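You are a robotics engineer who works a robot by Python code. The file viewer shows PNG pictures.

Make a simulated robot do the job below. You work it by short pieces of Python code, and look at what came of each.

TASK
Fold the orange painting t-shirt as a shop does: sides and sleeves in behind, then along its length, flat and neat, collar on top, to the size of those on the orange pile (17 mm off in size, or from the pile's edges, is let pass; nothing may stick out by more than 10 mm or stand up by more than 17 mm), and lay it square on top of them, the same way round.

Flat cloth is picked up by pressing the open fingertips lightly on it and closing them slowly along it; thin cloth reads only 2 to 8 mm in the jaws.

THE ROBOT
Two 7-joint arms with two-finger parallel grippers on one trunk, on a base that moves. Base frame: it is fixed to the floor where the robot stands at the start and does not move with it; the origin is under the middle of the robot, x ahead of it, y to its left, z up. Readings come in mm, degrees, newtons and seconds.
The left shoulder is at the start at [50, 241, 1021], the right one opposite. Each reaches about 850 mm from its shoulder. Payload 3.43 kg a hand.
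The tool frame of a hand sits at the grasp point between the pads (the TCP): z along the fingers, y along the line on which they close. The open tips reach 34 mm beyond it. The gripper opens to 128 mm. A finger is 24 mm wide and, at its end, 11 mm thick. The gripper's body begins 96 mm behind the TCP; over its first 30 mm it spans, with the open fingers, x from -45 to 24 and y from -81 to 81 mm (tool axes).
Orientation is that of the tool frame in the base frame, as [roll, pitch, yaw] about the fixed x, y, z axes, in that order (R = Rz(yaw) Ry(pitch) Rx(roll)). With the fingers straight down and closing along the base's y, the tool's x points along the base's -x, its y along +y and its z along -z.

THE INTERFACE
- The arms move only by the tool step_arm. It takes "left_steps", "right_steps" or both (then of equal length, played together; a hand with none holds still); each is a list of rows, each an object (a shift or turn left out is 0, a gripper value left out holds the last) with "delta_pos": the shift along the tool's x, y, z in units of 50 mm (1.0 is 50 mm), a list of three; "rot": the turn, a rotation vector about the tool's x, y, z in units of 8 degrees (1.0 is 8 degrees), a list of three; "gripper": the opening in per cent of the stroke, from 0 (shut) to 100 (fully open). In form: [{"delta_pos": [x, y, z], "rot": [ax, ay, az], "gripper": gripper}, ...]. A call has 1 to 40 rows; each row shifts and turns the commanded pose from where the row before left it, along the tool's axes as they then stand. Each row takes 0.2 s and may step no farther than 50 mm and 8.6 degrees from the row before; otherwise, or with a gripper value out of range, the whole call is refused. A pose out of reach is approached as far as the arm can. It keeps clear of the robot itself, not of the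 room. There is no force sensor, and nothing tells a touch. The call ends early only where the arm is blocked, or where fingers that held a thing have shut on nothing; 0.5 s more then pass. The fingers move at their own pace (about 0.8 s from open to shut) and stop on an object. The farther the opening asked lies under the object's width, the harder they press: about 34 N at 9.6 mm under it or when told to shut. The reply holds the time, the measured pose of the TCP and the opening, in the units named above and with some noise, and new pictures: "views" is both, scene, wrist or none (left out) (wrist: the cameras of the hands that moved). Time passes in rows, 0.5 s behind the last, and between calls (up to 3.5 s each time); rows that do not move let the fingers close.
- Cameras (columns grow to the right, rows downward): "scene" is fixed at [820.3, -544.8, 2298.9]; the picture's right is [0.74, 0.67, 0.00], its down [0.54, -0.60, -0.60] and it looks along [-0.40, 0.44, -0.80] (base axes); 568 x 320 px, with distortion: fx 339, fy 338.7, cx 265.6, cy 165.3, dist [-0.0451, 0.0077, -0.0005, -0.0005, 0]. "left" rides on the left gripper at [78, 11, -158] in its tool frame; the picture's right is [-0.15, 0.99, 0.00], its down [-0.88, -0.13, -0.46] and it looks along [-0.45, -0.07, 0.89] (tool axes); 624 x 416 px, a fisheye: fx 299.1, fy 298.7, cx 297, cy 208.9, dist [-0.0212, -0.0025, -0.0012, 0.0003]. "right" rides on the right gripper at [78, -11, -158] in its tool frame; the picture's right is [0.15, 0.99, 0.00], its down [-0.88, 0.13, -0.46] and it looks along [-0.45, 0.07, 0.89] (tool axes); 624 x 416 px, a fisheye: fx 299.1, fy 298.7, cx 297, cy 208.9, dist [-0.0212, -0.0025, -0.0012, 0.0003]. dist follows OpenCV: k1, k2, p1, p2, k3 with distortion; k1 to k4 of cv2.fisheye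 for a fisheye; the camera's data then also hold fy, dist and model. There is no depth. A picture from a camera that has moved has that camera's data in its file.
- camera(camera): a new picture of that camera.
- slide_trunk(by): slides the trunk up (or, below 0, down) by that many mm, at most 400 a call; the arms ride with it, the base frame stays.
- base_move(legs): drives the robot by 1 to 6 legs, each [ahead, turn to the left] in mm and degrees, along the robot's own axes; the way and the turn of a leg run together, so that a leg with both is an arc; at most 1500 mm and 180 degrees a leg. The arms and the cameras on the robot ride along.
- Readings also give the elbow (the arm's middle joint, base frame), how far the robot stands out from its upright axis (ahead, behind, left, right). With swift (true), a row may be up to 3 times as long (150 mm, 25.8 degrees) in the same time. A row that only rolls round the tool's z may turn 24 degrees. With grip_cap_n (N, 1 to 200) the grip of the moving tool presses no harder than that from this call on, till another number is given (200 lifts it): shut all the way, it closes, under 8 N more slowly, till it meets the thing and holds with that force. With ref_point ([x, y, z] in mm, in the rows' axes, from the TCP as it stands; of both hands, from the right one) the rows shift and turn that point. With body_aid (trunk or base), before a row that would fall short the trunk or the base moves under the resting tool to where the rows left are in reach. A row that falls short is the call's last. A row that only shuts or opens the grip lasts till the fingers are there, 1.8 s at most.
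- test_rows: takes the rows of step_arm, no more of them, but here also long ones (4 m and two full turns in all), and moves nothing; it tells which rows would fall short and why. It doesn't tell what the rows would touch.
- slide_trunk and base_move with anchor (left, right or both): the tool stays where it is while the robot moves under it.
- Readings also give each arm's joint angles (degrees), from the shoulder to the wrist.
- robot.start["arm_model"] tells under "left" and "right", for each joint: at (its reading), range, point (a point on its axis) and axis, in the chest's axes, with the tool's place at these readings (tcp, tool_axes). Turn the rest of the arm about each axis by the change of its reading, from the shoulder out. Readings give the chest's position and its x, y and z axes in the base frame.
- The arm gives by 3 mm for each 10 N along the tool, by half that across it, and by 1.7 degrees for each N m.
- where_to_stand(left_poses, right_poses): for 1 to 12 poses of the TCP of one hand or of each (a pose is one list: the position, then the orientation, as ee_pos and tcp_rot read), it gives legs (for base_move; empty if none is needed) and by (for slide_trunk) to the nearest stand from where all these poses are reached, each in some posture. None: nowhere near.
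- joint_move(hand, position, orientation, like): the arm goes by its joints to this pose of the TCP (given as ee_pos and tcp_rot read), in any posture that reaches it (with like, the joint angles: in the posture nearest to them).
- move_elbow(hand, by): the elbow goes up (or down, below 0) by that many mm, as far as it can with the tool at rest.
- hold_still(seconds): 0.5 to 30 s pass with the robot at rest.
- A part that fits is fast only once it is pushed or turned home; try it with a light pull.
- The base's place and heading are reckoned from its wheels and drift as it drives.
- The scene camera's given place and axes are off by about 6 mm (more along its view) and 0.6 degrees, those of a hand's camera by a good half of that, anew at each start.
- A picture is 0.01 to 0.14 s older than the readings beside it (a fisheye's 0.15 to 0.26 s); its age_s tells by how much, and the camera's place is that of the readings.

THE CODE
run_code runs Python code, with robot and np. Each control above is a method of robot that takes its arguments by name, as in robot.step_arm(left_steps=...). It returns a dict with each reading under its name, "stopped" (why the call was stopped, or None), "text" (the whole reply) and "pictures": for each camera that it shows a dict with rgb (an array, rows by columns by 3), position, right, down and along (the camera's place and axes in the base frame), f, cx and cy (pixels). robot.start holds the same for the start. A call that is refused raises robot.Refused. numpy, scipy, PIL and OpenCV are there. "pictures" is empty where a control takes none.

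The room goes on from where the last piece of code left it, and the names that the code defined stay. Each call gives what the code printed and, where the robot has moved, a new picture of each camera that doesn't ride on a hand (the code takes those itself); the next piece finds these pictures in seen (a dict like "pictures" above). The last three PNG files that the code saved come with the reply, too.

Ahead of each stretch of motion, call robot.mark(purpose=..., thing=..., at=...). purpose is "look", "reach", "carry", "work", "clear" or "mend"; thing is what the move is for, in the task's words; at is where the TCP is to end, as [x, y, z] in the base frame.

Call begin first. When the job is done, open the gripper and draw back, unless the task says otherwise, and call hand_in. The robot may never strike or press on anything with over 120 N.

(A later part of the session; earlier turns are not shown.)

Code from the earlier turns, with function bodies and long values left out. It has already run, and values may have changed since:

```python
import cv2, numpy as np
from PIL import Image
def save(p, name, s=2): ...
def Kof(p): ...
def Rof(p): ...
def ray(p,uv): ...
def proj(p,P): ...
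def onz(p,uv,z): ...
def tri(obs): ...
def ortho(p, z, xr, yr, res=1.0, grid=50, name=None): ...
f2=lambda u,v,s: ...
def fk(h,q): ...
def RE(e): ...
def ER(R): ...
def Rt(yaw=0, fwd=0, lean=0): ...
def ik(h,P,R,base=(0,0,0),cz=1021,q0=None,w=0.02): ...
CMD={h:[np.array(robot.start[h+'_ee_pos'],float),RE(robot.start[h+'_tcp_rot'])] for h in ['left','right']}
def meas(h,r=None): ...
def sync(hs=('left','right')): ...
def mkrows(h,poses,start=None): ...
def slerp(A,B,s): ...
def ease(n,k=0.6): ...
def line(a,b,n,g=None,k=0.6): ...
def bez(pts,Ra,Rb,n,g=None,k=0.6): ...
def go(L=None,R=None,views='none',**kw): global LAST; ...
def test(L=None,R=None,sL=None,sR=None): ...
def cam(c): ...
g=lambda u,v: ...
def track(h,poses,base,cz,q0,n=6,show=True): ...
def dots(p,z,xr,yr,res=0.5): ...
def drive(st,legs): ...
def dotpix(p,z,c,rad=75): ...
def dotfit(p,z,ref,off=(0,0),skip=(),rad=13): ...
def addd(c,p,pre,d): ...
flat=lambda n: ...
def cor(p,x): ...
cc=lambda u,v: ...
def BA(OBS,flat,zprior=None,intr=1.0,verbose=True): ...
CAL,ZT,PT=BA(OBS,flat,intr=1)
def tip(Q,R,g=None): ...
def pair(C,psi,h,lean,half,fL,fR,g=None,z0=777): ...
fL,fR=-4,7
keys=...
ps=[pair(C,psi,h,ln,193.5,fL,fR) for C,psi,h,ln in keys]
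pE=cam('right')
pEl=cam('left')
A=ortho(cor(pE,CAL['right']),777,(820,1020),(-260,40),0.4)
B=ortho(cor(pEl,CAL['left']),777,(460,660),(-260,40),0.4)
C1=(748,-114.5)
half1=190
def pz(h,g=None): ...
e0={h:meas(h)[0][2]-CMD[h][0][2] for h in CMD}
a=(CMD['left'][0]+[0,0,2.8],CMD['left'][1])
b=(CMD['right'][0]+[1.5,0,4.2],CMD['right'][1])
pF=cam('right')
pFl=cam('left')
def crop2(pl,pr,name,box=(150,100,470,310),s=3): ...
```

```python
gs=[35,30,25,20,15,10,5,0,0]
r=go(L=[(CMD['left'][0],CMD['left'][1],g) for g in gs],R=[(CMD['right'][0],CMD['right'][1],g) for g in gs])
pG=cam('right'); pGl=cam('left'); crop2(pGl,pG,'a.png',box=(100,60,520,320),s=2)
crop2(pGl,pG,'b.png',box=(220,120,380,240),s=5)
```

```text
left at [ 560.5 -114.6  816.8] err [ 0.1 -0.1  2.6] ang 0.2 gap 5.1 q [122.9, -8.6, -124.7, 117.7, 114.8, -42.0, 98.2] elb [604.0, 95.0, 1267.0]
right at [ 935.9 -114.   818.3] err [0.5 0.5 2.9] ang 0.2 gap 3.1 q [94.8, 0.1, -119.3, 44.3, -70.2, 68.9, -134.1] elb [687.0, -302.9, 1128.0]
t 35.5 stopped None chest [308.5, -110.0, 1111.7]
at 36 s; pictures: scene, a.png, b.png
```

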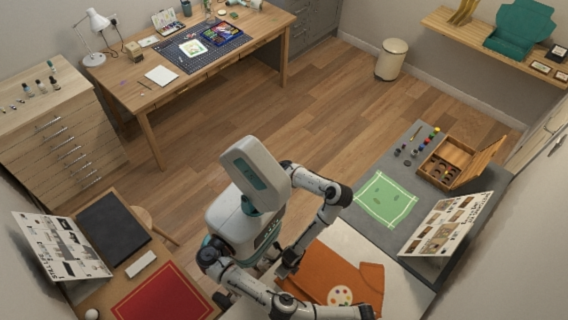

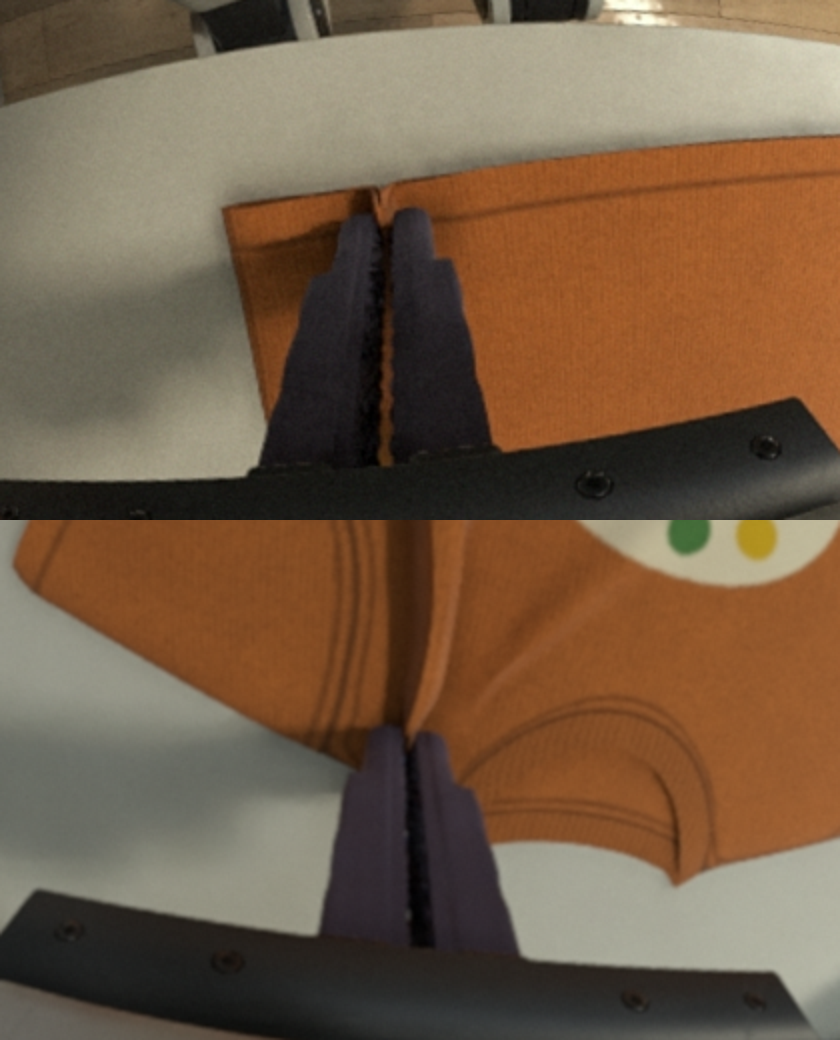

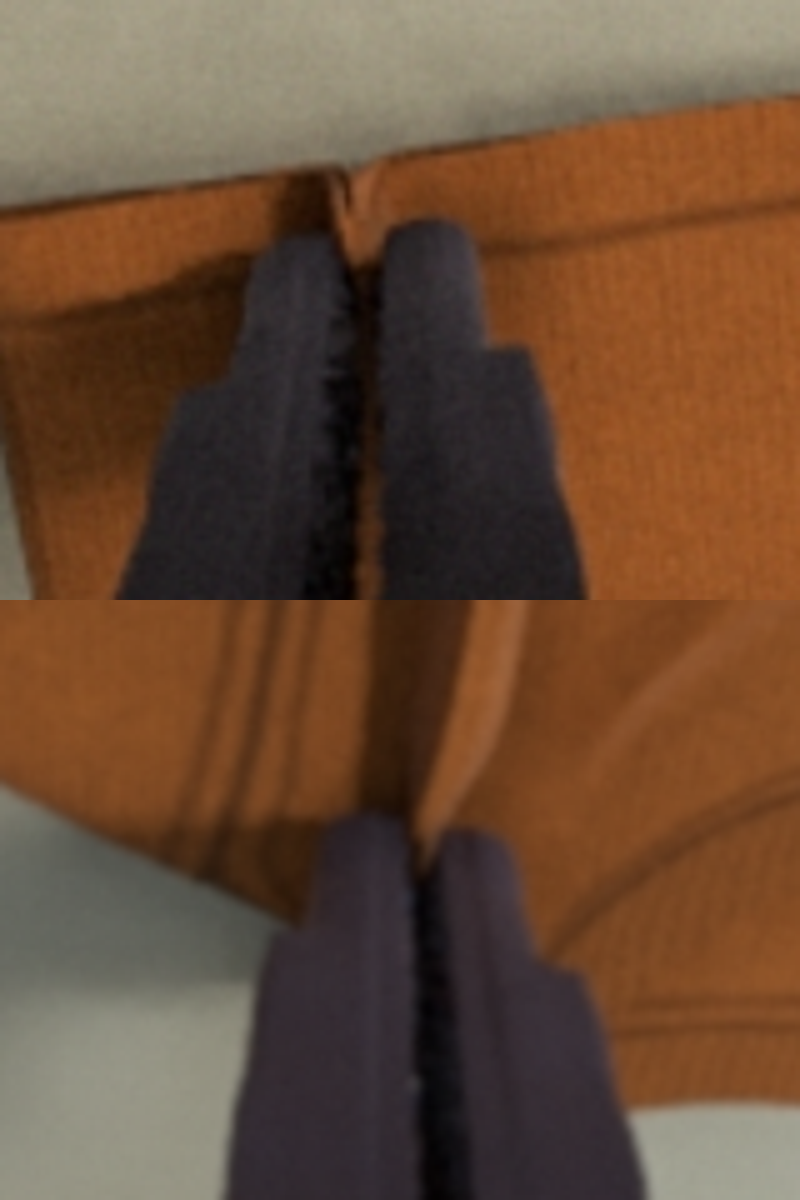

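```python
from scipy.interpolate import PchipInterpolator, CubicSpline
Z0=782
def spline(keys,n,k=0.7,kind='pchip'):
    K=np.array(keys,float)  # cx,cy,psi,h,lean,half,fL,fR
    d=np.sqrt(np.diff(K[:,0])**2+np.diff(K[:,1])**2+np.diff(K[:,3])**2)+np.abs(np.radians(np.diff(K[:,2])))*K[:-1,5]*0.7+np.abs(np.diff(K[:,4]))*0.5+1e-3
    s=np.r_[0,np.cumsum(d)]/d.sum()
    f=PchipInterpolator(s,K) if kind=='pchip' else CubicSpline(s,K,bc_type='natural')
    return f(ease(n,k))
def pairs(V,g=None):
    ps=[pair((v[0],v[1]),v[2],v[3],v[4],v[5],v[6],v[7],g,Z0) for v in V]
    return [p[0] for p in ps],[p[1] for p in ps]
def tipof(h): return CMD[h][0]+34*CMD[h][1][:,2]
print(tipof('left'),tipof('right'))
k0=[748.7,-114.5,0,-1.5,0,190.7,fL,fR]
k1=[749,-105,0,50,0,191.5,fL,fR]
k2=[752,-80,-5,160,0,191.5,fL,fR]
L,R=pairs(spline([k0,k1,k2],10))
robot.mark(purpose='work',thing='orange t-shirt: first side and sleeve in behind',at=[680,-290,825])
r=go(L=L,R=R)
pH=cam('right'); pHl=cam('left'); save(pHl,'a.png'); save(pH,'b.png')
def scrop(name='c.png',box=(240,170,460,320),s=5):
    p=cam('scene'); Image.fromarray(p['rgb']).crop(box).resize(((box[2]-box[0])*s,(box[3]-box[1])*s),Image.BICUBIC).save(name); return p
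_=scrop()
```

```text
[ 558.  -114.5  780.3] [ 939.5 -114.5  781.7]
left at [563.3 -63.1 976. ] err [-0.3  0.4  0.1] ang 0.3 gap 4.8 q [135.4, 14.7, -108.3, 122.7, 131.7, -66.0, 80.7] elb [551.0, 214.0, 1324.0]
right at [939.  -96.  976.2] err [0.4 0.3 0.5] ang 0.1 gap 3.1 q [106.8, -5.2, -112.8, 33.2, -65.7, 86.6, -134.5] elb [671.0, -274.0, 1193.0]
t 37.9 stopped None chest [309.2, -109.9, 1111.7]
at 39 s; pictures: scene, a.png, b.png, c.png
```

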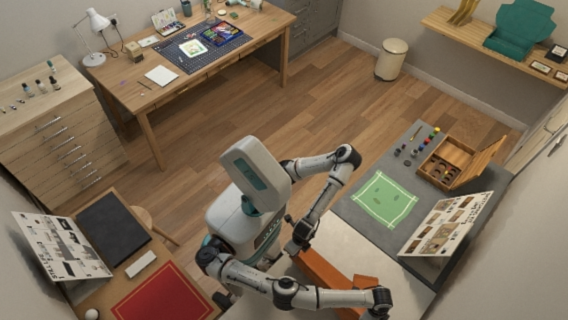

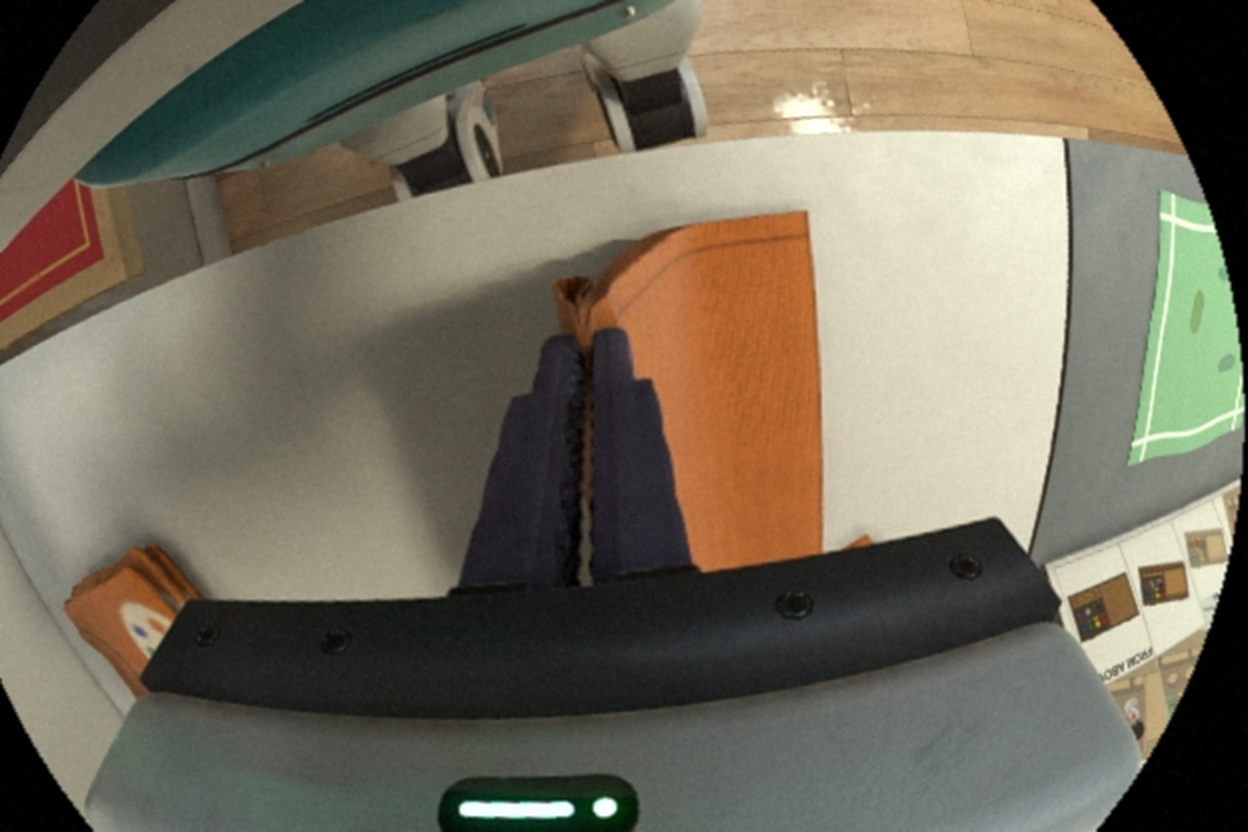

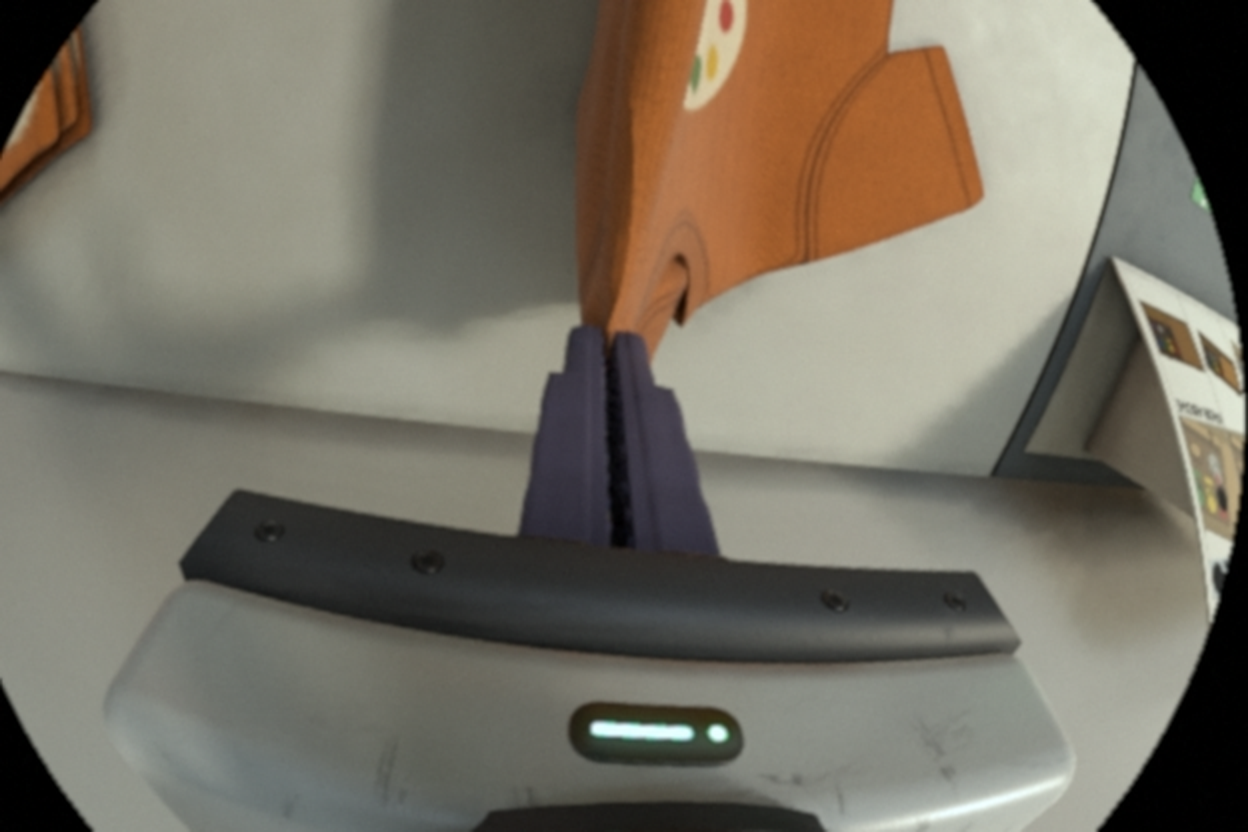

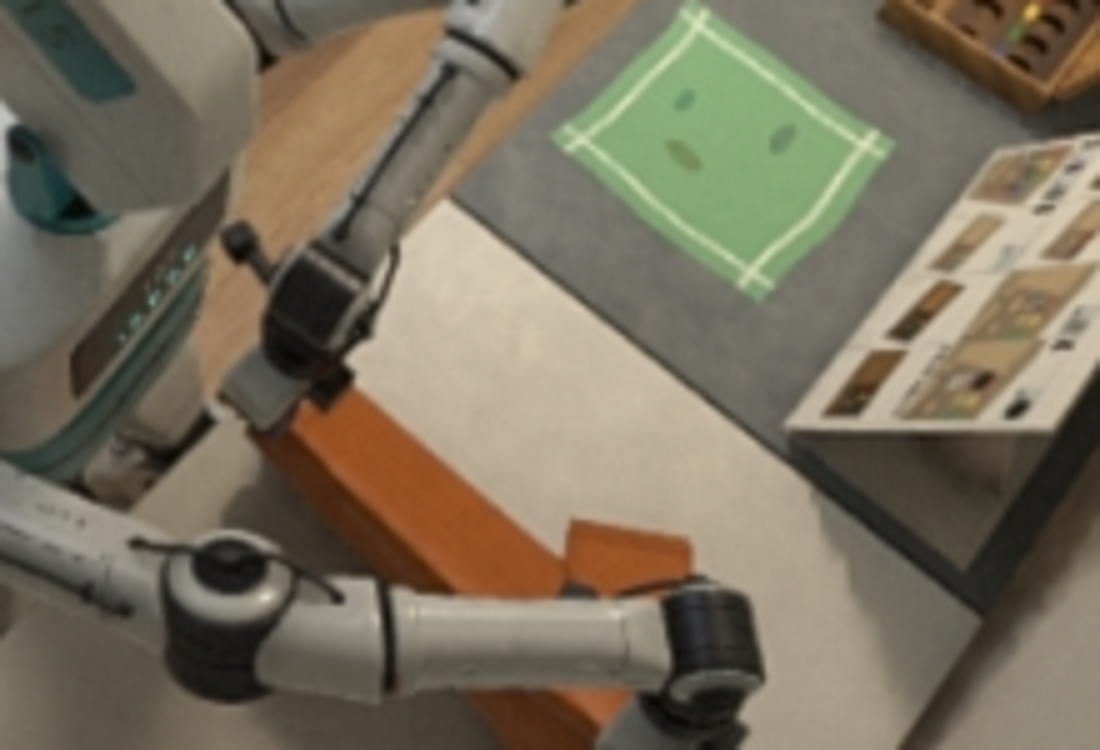

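```python
Image.fromarray(pHl['rgb']).crop((250,110,350,200)).resize((800,720),Image.BICUBIC).save('d.png')
k3=[785,-55,-28,300,-4,191.5,fL,fR]
k4=[890,-58,-68,352,-18,191.5,fL,fR]
k5=[1015,-70,-85,348,-33,191.5,fL,fR]
L,R=pairs(spline([k2,k3,k4,k5],30,k=0.8))
test(L=L,R=R)
rows=mkrows('left',L)+mkrows('right',R); print(max(np.linalg.norm(x['delta_pos']) for x in rows)*50,max(np.linalg.norm(x['rot']) for x in rows)*8)
r=go(L=L,R=R)
pI=cam('right'); pIl=cam('left'); save(pIl,'a.png'); save(pI,'b.png'); _=scrop()
```

```text
right hand would fall short: row 8, 10 (row 8: the arm is stretched; short by 9.0 mm and 1.0 degrees; another posture of the arm reaches the last pose; with body_aid the robot looks for a place from which the rows are in reach)
31.993083344793266 6.314854457777117
left at [ 583.3  -10.  1066.4] err [-396.8 -126.8  -92. ] ang 75.1 gap 4.8 q [139.9, 25.7, -102.7, 115.9, 137.9, -85.5, 60.5] elb [516.0, 267.0, 1329.0]
right at [ 942.  -110.9 1057.9] err [ -71.   147.3 -100.4] ang 76.1 gap 3.1 q [111.0, -12.1, -113.9, 13.5, -61.9, 97.7, -135.8] elb [654.0, -239.0, 1211.0]
t 41.3 stopped None chest [309.5, -109.9, 1111.6]
at 42 s; pictures: scene, a.png, b.png, c.png
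```

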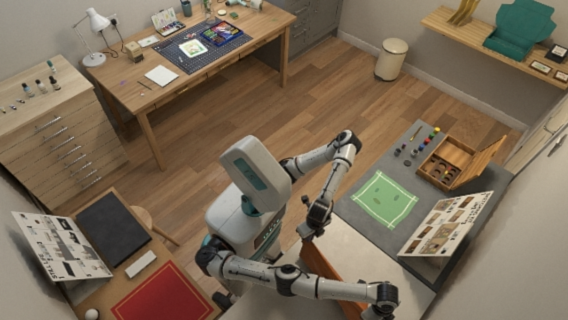

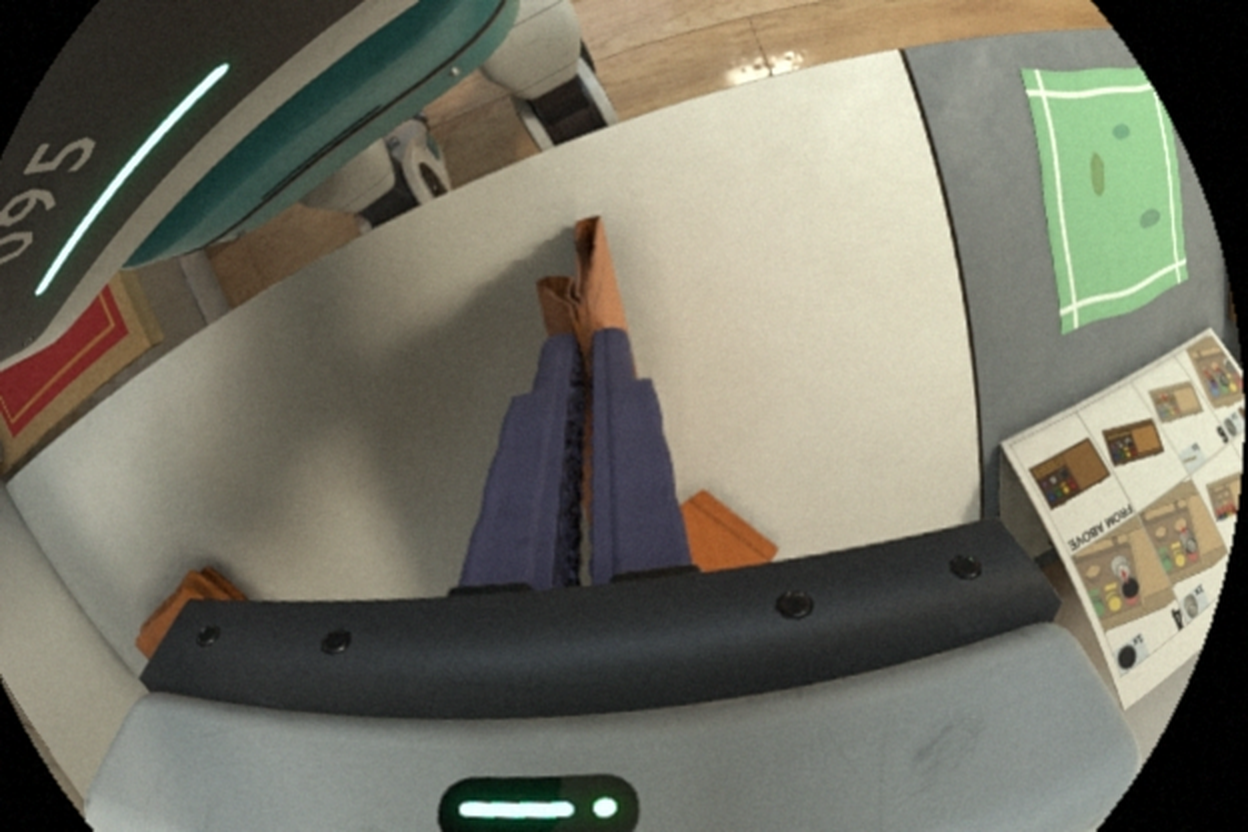

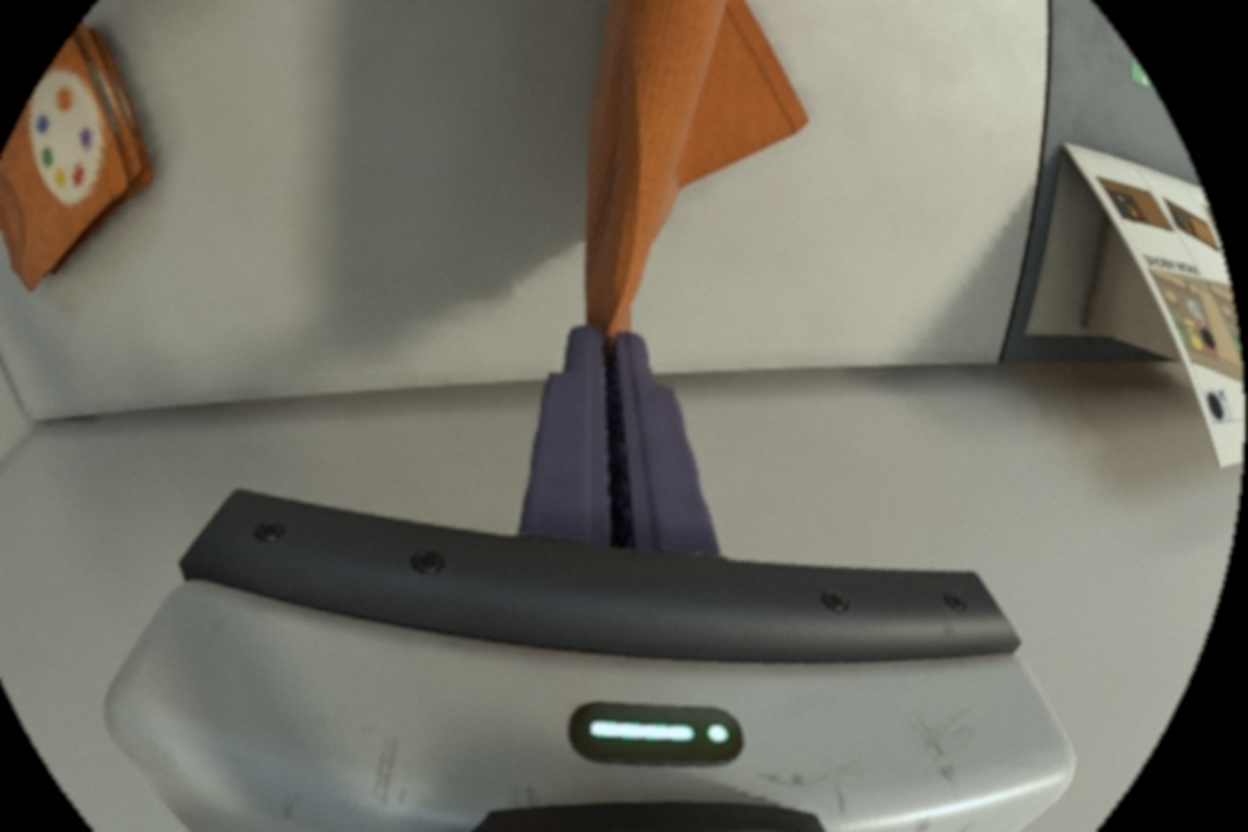

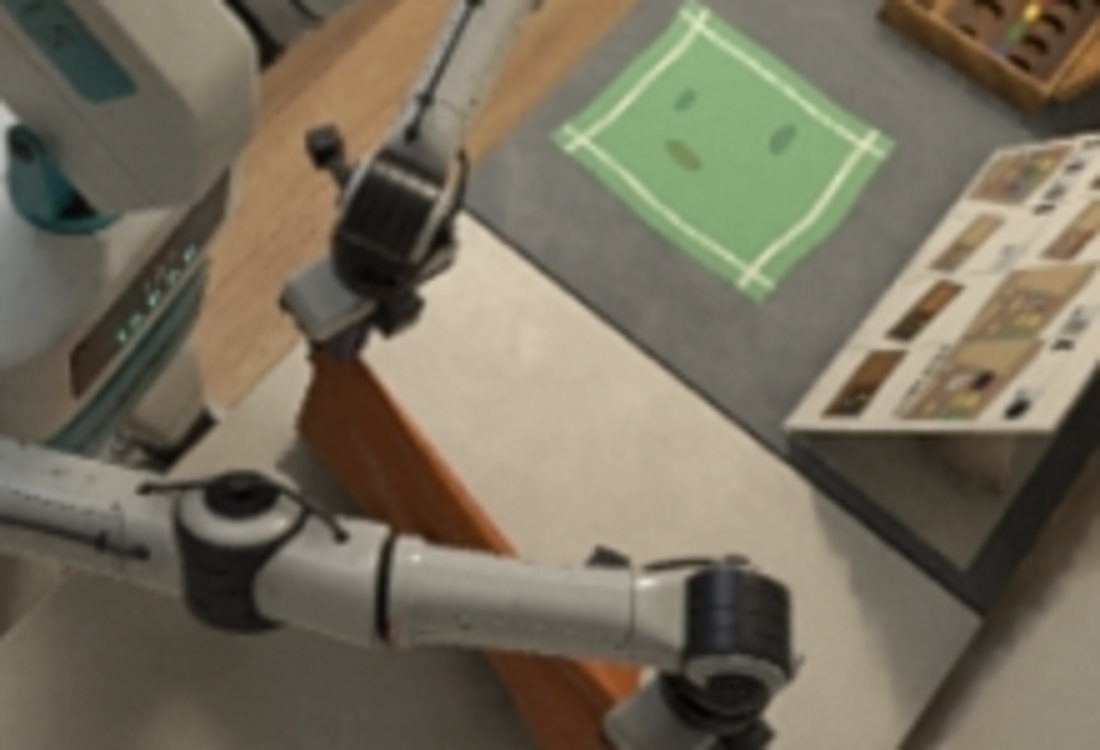

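```python
print('row8',L[7][0],R[7][0]); sync()
tl,tr=tipof('left'),tipof('right'); print(tl,tr,np.linalg.norm(tl-tr))
def ok(L=None,R=None):
    a={}
    if L: a['left_steps']=mkrows('left',L)
    if R: a['right_steps']=mkrows('right',R)
    t=robot.test_rows(**a)['text']
    if 'every row is in reach' not in t: print(t); return False
    return True
def safe(L=None,R=None,**kw):
    if ok(L,R): return go(L=L,R=R,**kw)
    print('NOT RUN')
def key_now():
    tl,tr=tipof('left'),tipof('right'); c=(tl+tr)/2; d=tr-tl
    return [c[0],c[1],np.degrees(np.arctan2(d[1],d[0])),c[2]-Z0,0,np.linalg.norm(d[:2])/2,fL,fR]
kn=key_now(); kn[4]=-2; print(np.array(kn))
k3=[760,-85,-38,320,-8,191,fL,fR]
k4=[880,-75,-72,352,-22,191,fL,fR]
k5=[1012,-70,-85,348,-35,191,fL,fR]
L,R=pairs(spline([kn,k3,k4,k5],27,k=0.8))
print(ok(L,R))
```

```text
row8 [ 582.4  -10.  1066.4] [ 944.2 -114.1 1066.2]
[ 581.1   -8.4 1032.5] [ 946.2 -111.2 1024.2] 379.3313207228782
[763.6 -59.8 -15.7 246.3  -2.  189.6  -4.    7. ]
True
at 42 s; pictures: scene
```

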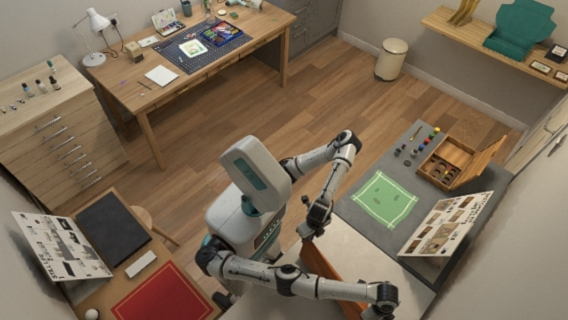

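```python
kn[3]+=4
L,R=pairs(spline([kn,k3,k4,k5],27,k=0.8))
r=safe(L,R)
pI=cam('right'); pIl=cam('left'); save(pIl,'a.png'); save(pI,'b.png'); _=scrop()
```

```text
left at [ 975.7  116.1 1158.6] err [-0.5 -0.1  0.8] ang 0.1 gap 4.8 q [120.1, 17.4, -99.7, 54.8, 89.4, -80.6, -51.8] elb [594.0, 231.0, 1260.0]
right at [1008.6 -259.  1157.8] err [-0.4 -1.2  0.2] ang 0.4 gap 3.1 q [130.9, 17.0, -124.4, 56.9, -72.5, 70.5, -54.6] elb [621.0, -400.0, 1301.0]
t 48.6 stopped None chest [309.4, -109.9, 1111.9]
at 49 s; pictures: scene, a.png, b.png, c.png
```

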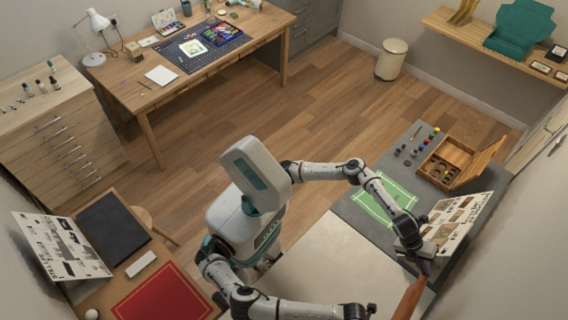

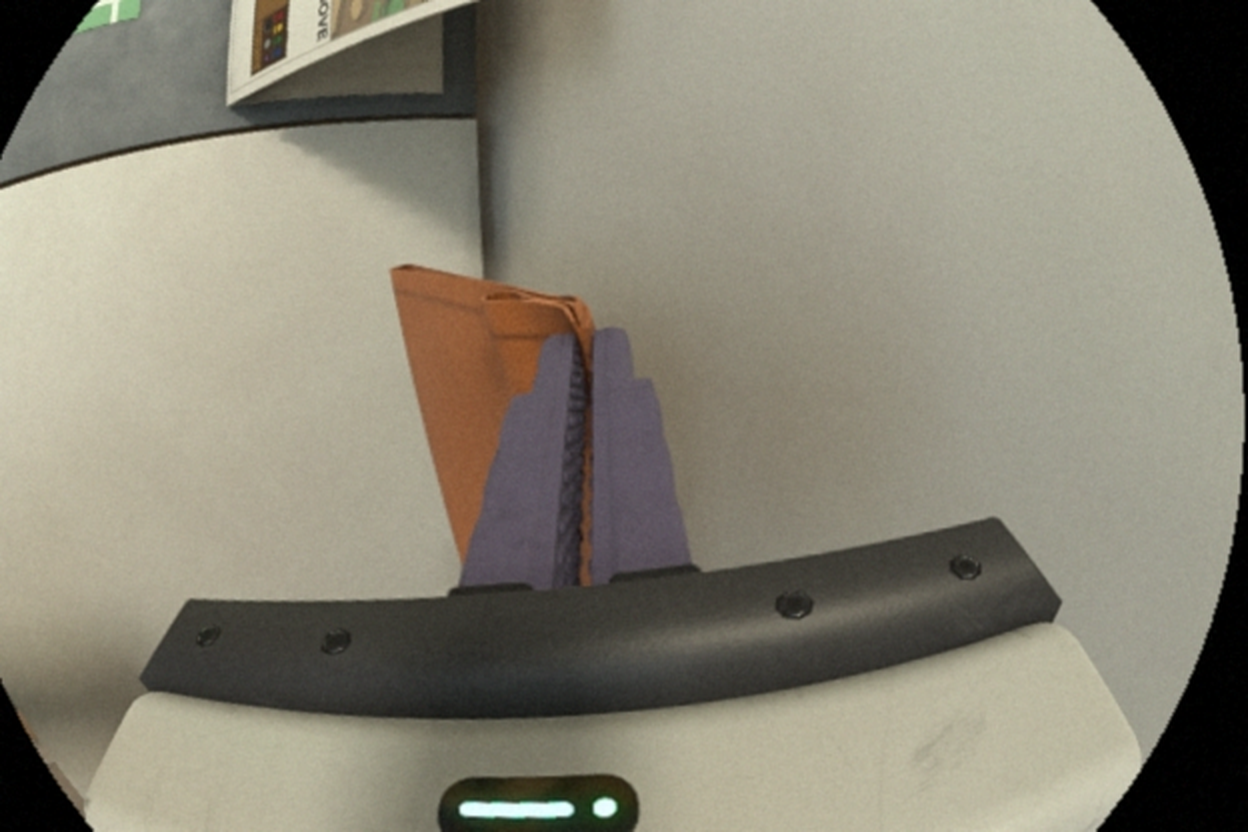

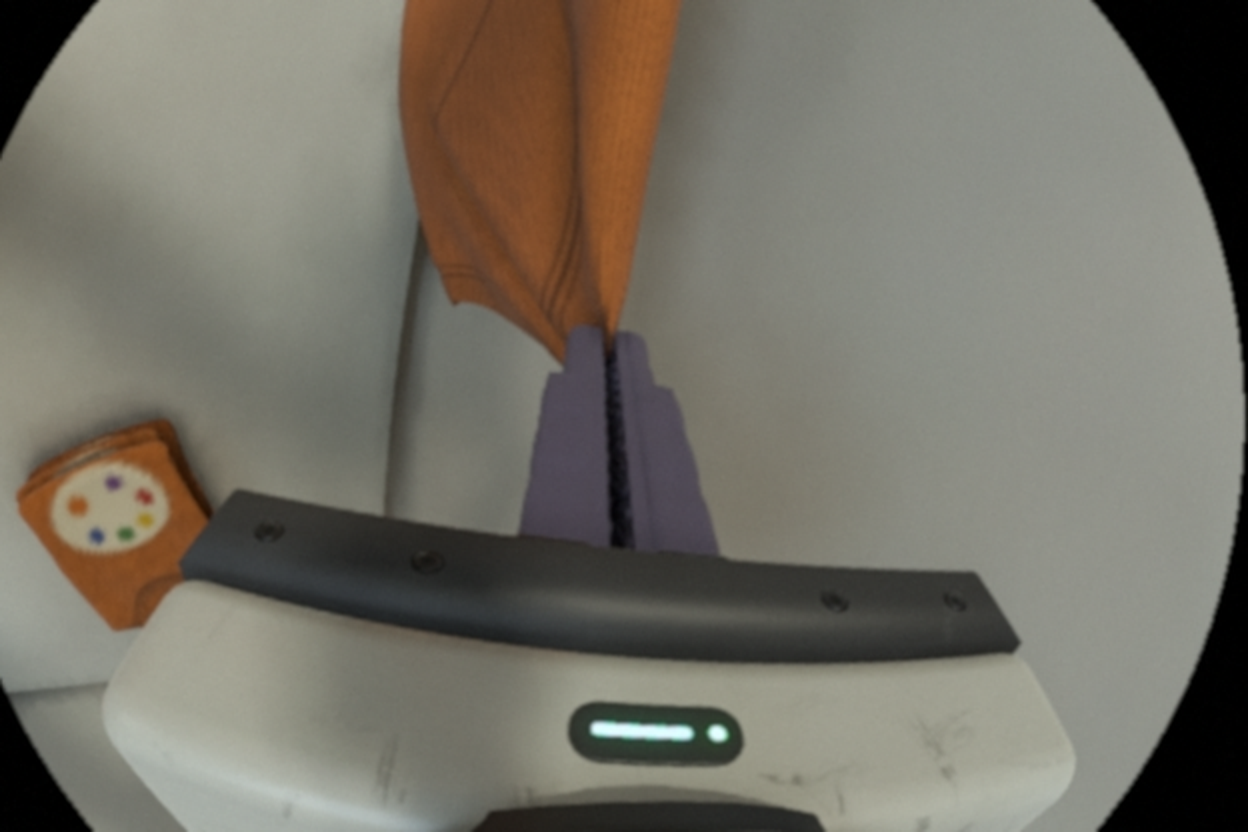

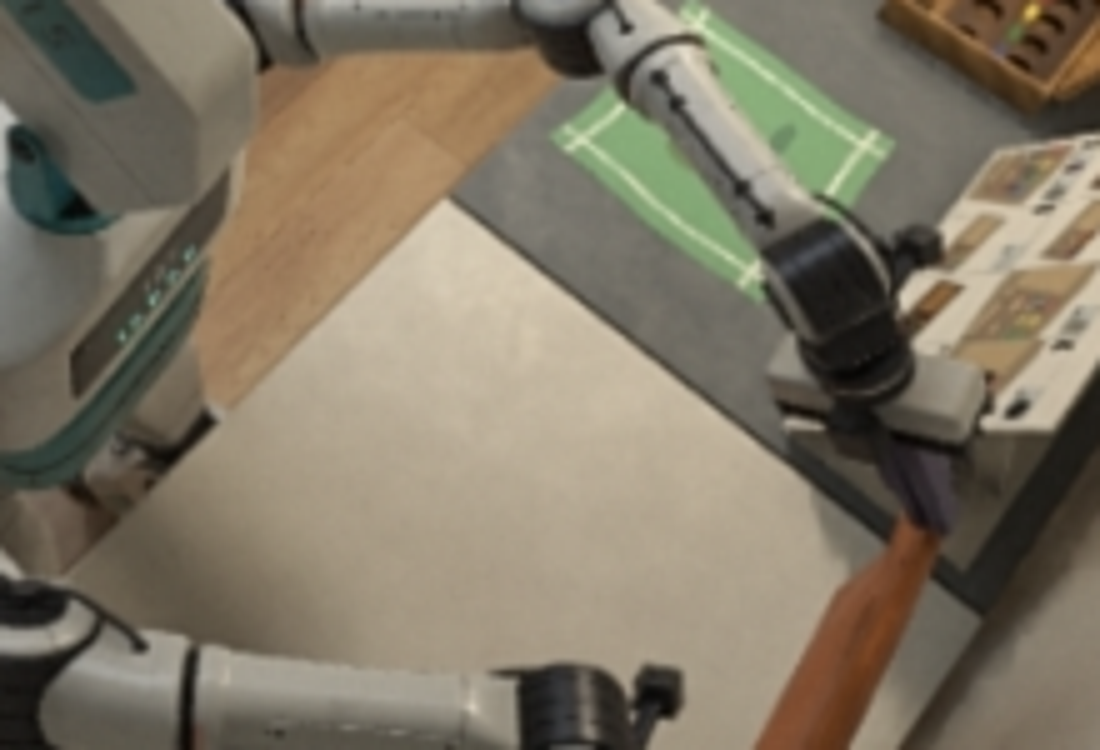

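```python
k6=[1000,-71,-85,326,-35,191,fL,fR]
k7=[835,-85.5,-85,160,-28,191,fL,fR]
k8=[720,-95.5,-85,45,-19,191,fL,fR]
k9=[670,-100,-85,10,-14,191,fL,fR]
L,R=pairs(spline([k5,k6,k7,k8,k9],28,k=0.6))
r=safe(L,R)
pJ=cam('right'); pJl=cam('left'); save(pJl,'a.png'); save(pJ,'b.png'); SJ=scrop()
```

```text
left at [645.2  87.2 825.1] err [-0.2  0.   0.2] ang 0.5 gap 4.8 q [104.3, 41.0, -118.6, 136.0, 69.2, -74.4, 8.2] elb [561.0, 345.0, 1163.0]
right at [ 678.7 -288.8  825.3] err [ 0.5 -1.9  0.6] ang 0.4 gap 3.1 q [109.6, 46.1, -125.4, 137.4, -111.3, 73.5, 4.3] elb [615.0, -538.0, 1176.0]
t 55.4 stopped None chest [309.3, -109.9, 1111.1]
at 55 s; pictures: scene, a.png, b.png, c.png
```

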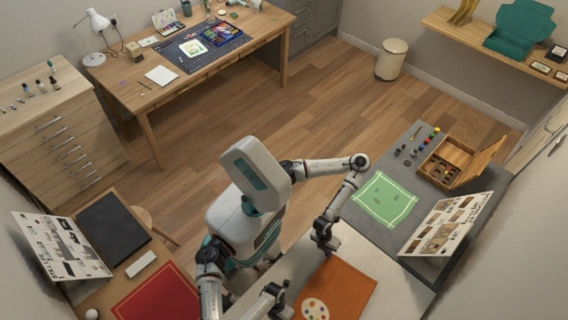

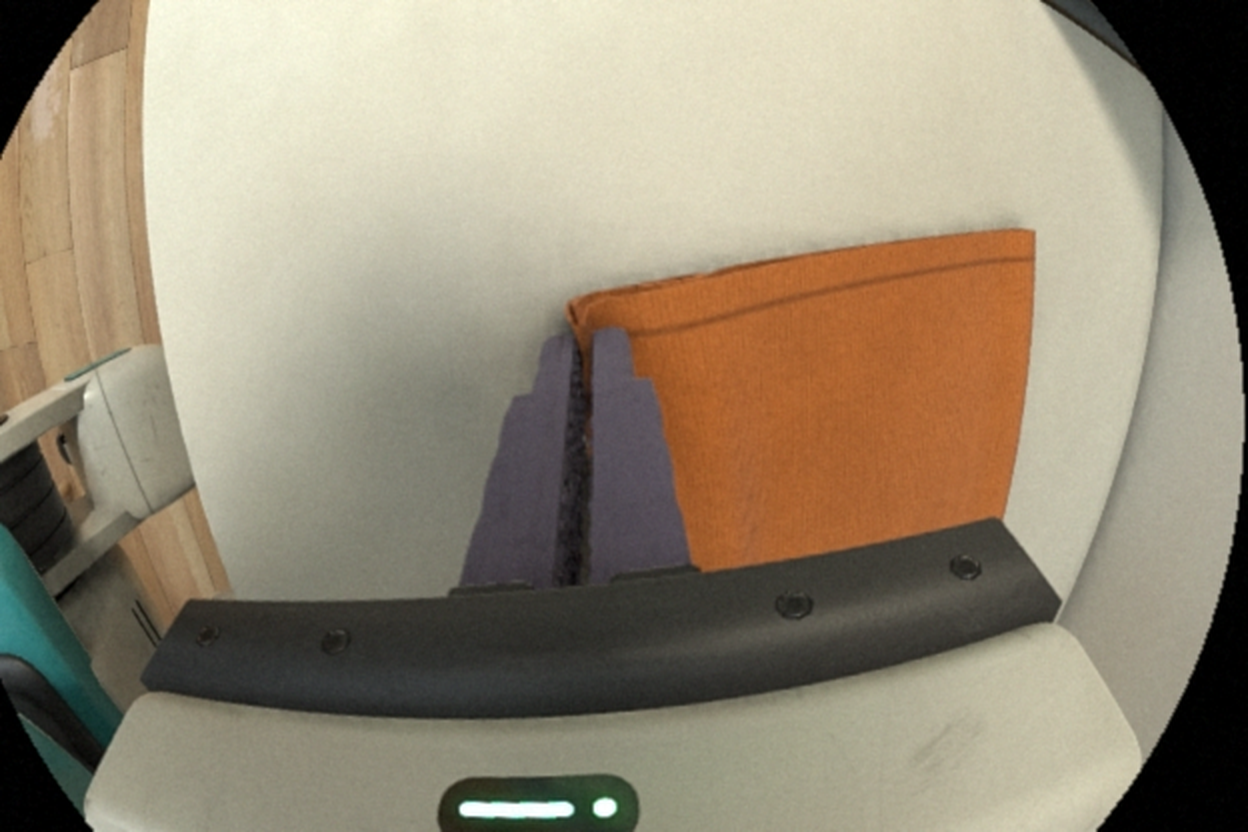

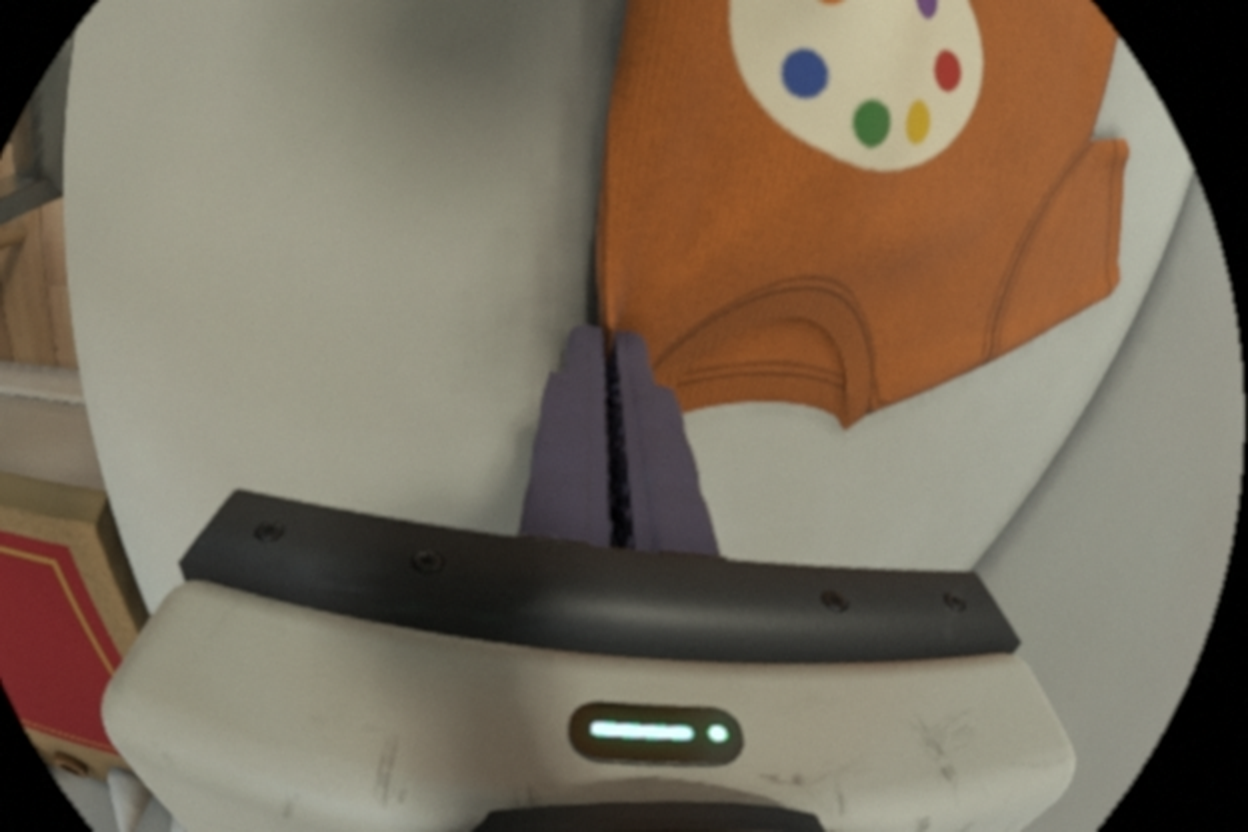

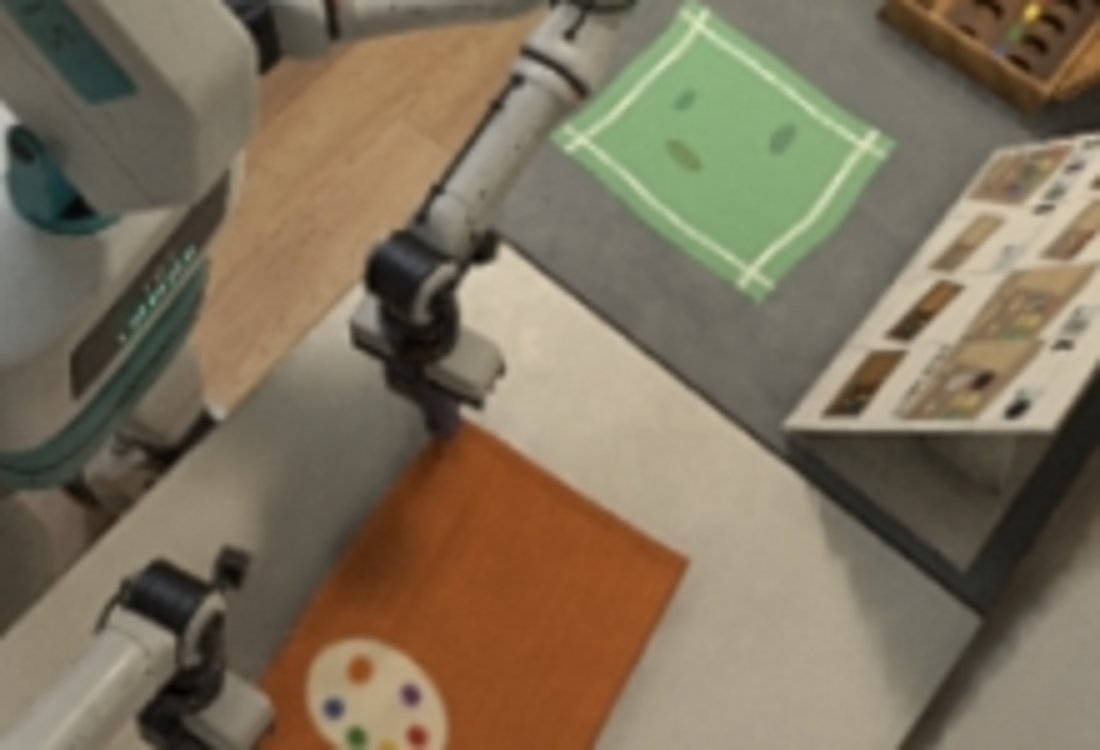

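```python
pJ=cam('right'); pJl=cam('left')
ortho(cor(pJ,CAL['right']),783,(620,1060),(-400,-60),0.4,name='a.png')
ortho(cor(pJl,CAL['left']),783,(620,960),(-60,200),0.4,name='b.png')
Image.fromarray(pJ['rgb']).crop((470,40,600,200)).resize((780,960),Image.BICUBIC).save('c.png')
```

```text
at 55 s; pictures: a.png, b.png, c.png
```

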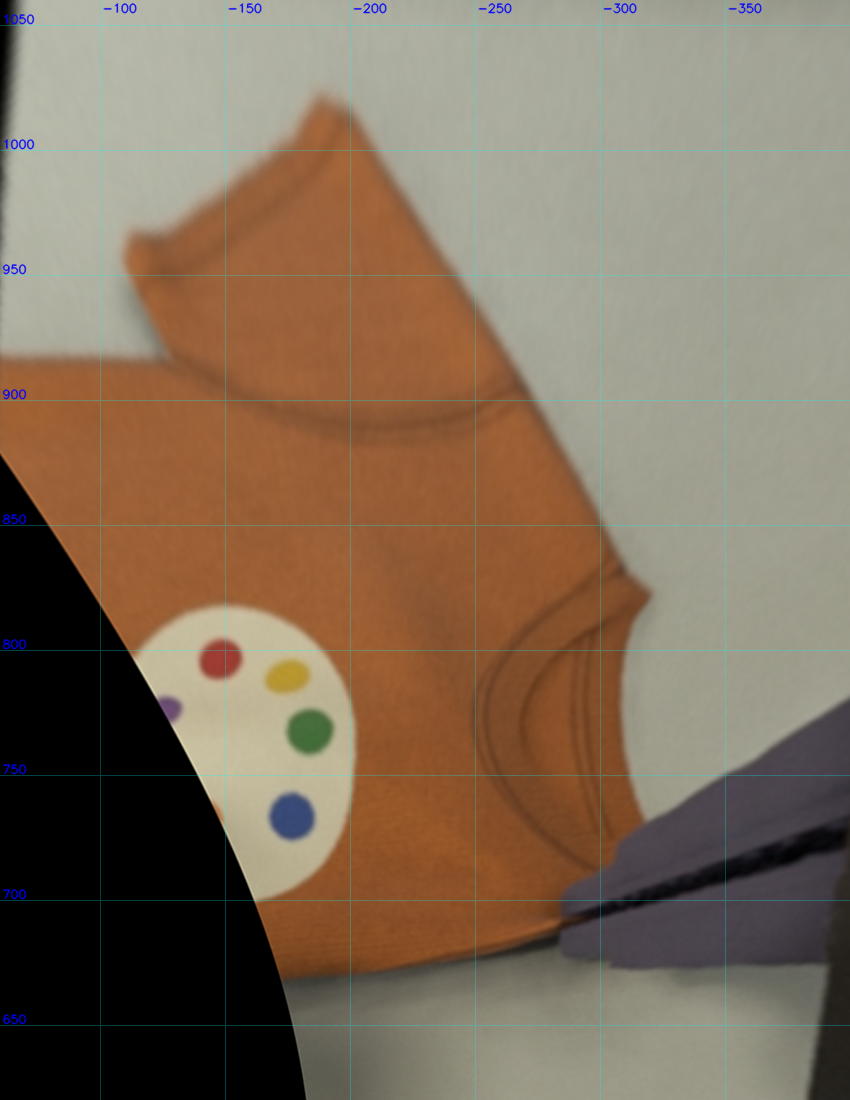

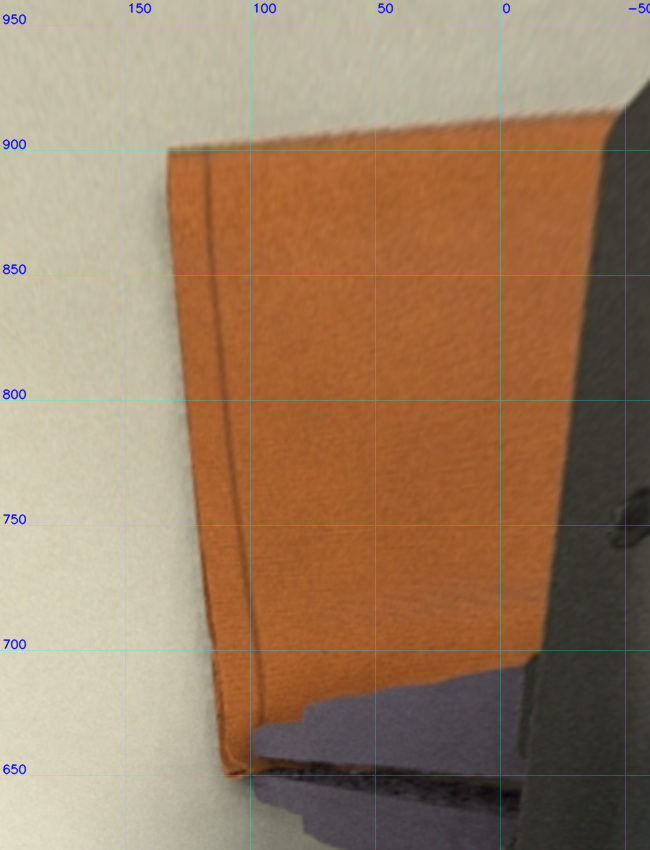

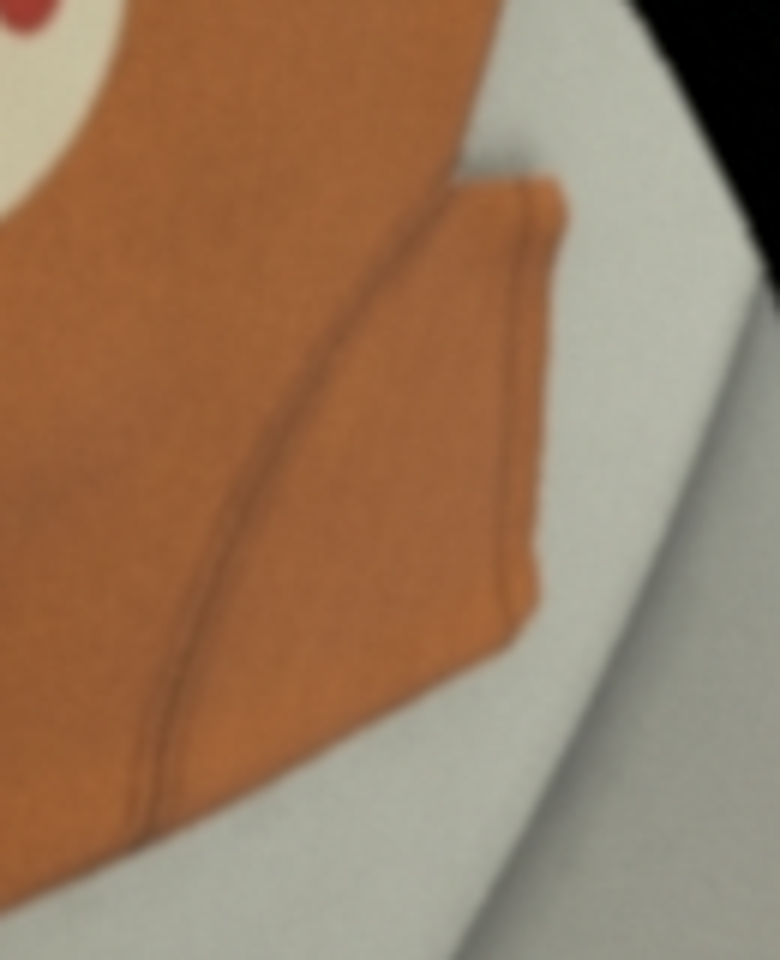

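```python
robot.mark(purpose='clear',thing='orange t-shirt, first fold',at=[690,-290,880])
L0,R0_=pairs([k9],g=26)
ka=[664,-100.5,-85,35,-10,191,fL,fR]; kb=[690,-98,-85,110,-5,190,-2,4]; kc=[790,-89,-85,175,0,188,0,0]
L,R=pairs(spline([k9,ka,kb,kc],12,k=0.7),g=40)
print(ok(L0+L,R0_+R))
r=safe(L0+L[:4],R0_+R[:4])
robot.mark(purpose='reach',thing='orange t-shirt, second fold line',at=[845,-270,820])
r=safe(L[4:],R[4:])
pK=cam('right'); pKl=cam('left'); SK=cam('scene')
ortho(cor(pK,CAL['right']),785,(600,1060),(-400,200),0.5,name='a.png')
ortho(cor(pKl,CAL['left']),785,(600,1060),(-400,200),0.5,name='b.png')
ortho(cor(SK,CAL['scene']),785,(600,1060),(-400,200),0.5,name='c.png')
```

```text
True
left at [649.5  87.9 886.3] err [-0.4  0.1  0.7] ang 0.4 gap 39.8 q [112.1, 43.5, -111.8, 131.3, 90.0, -77.5, -4.4] elb [543.0, 353.0, 1194.0]
right at [ 682.6 -287.7  884.9] err [-0.1 -1.1 -0.6] ang 0.2 gap 40.1 q [116.9, 48.5, -118.2, 132.6, -90.4, 77.8, -9.0] elb [597.0, -548.0, 1203.0]
t 58.0 stopped None chest [309.3, -109.9, 1112.1]
left at [773.4  98.3 991.9] err [-0.2  0.   0.9] ang 0.2 gap 39.8 q [114.4, 35.2, -103.0, 92.5, 109.8, -90.5, -34.8] elb [566.0, 318.0, 1217.0]
right at [ 806.4 -277.1  991. ] err [ 0.  -0.8  0. ] ang 0.2 gap 40.1 q [118.2, 40.0, -108.7, 93.4, -68.7, 89.2, -40.5] elb [618.0, -511.0, 1225.0]
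t 60.3 stopped None chest [309.3, -109.9, 1112.2]
at 60 s; pictures: scene, a.png, b.png, c.png
```

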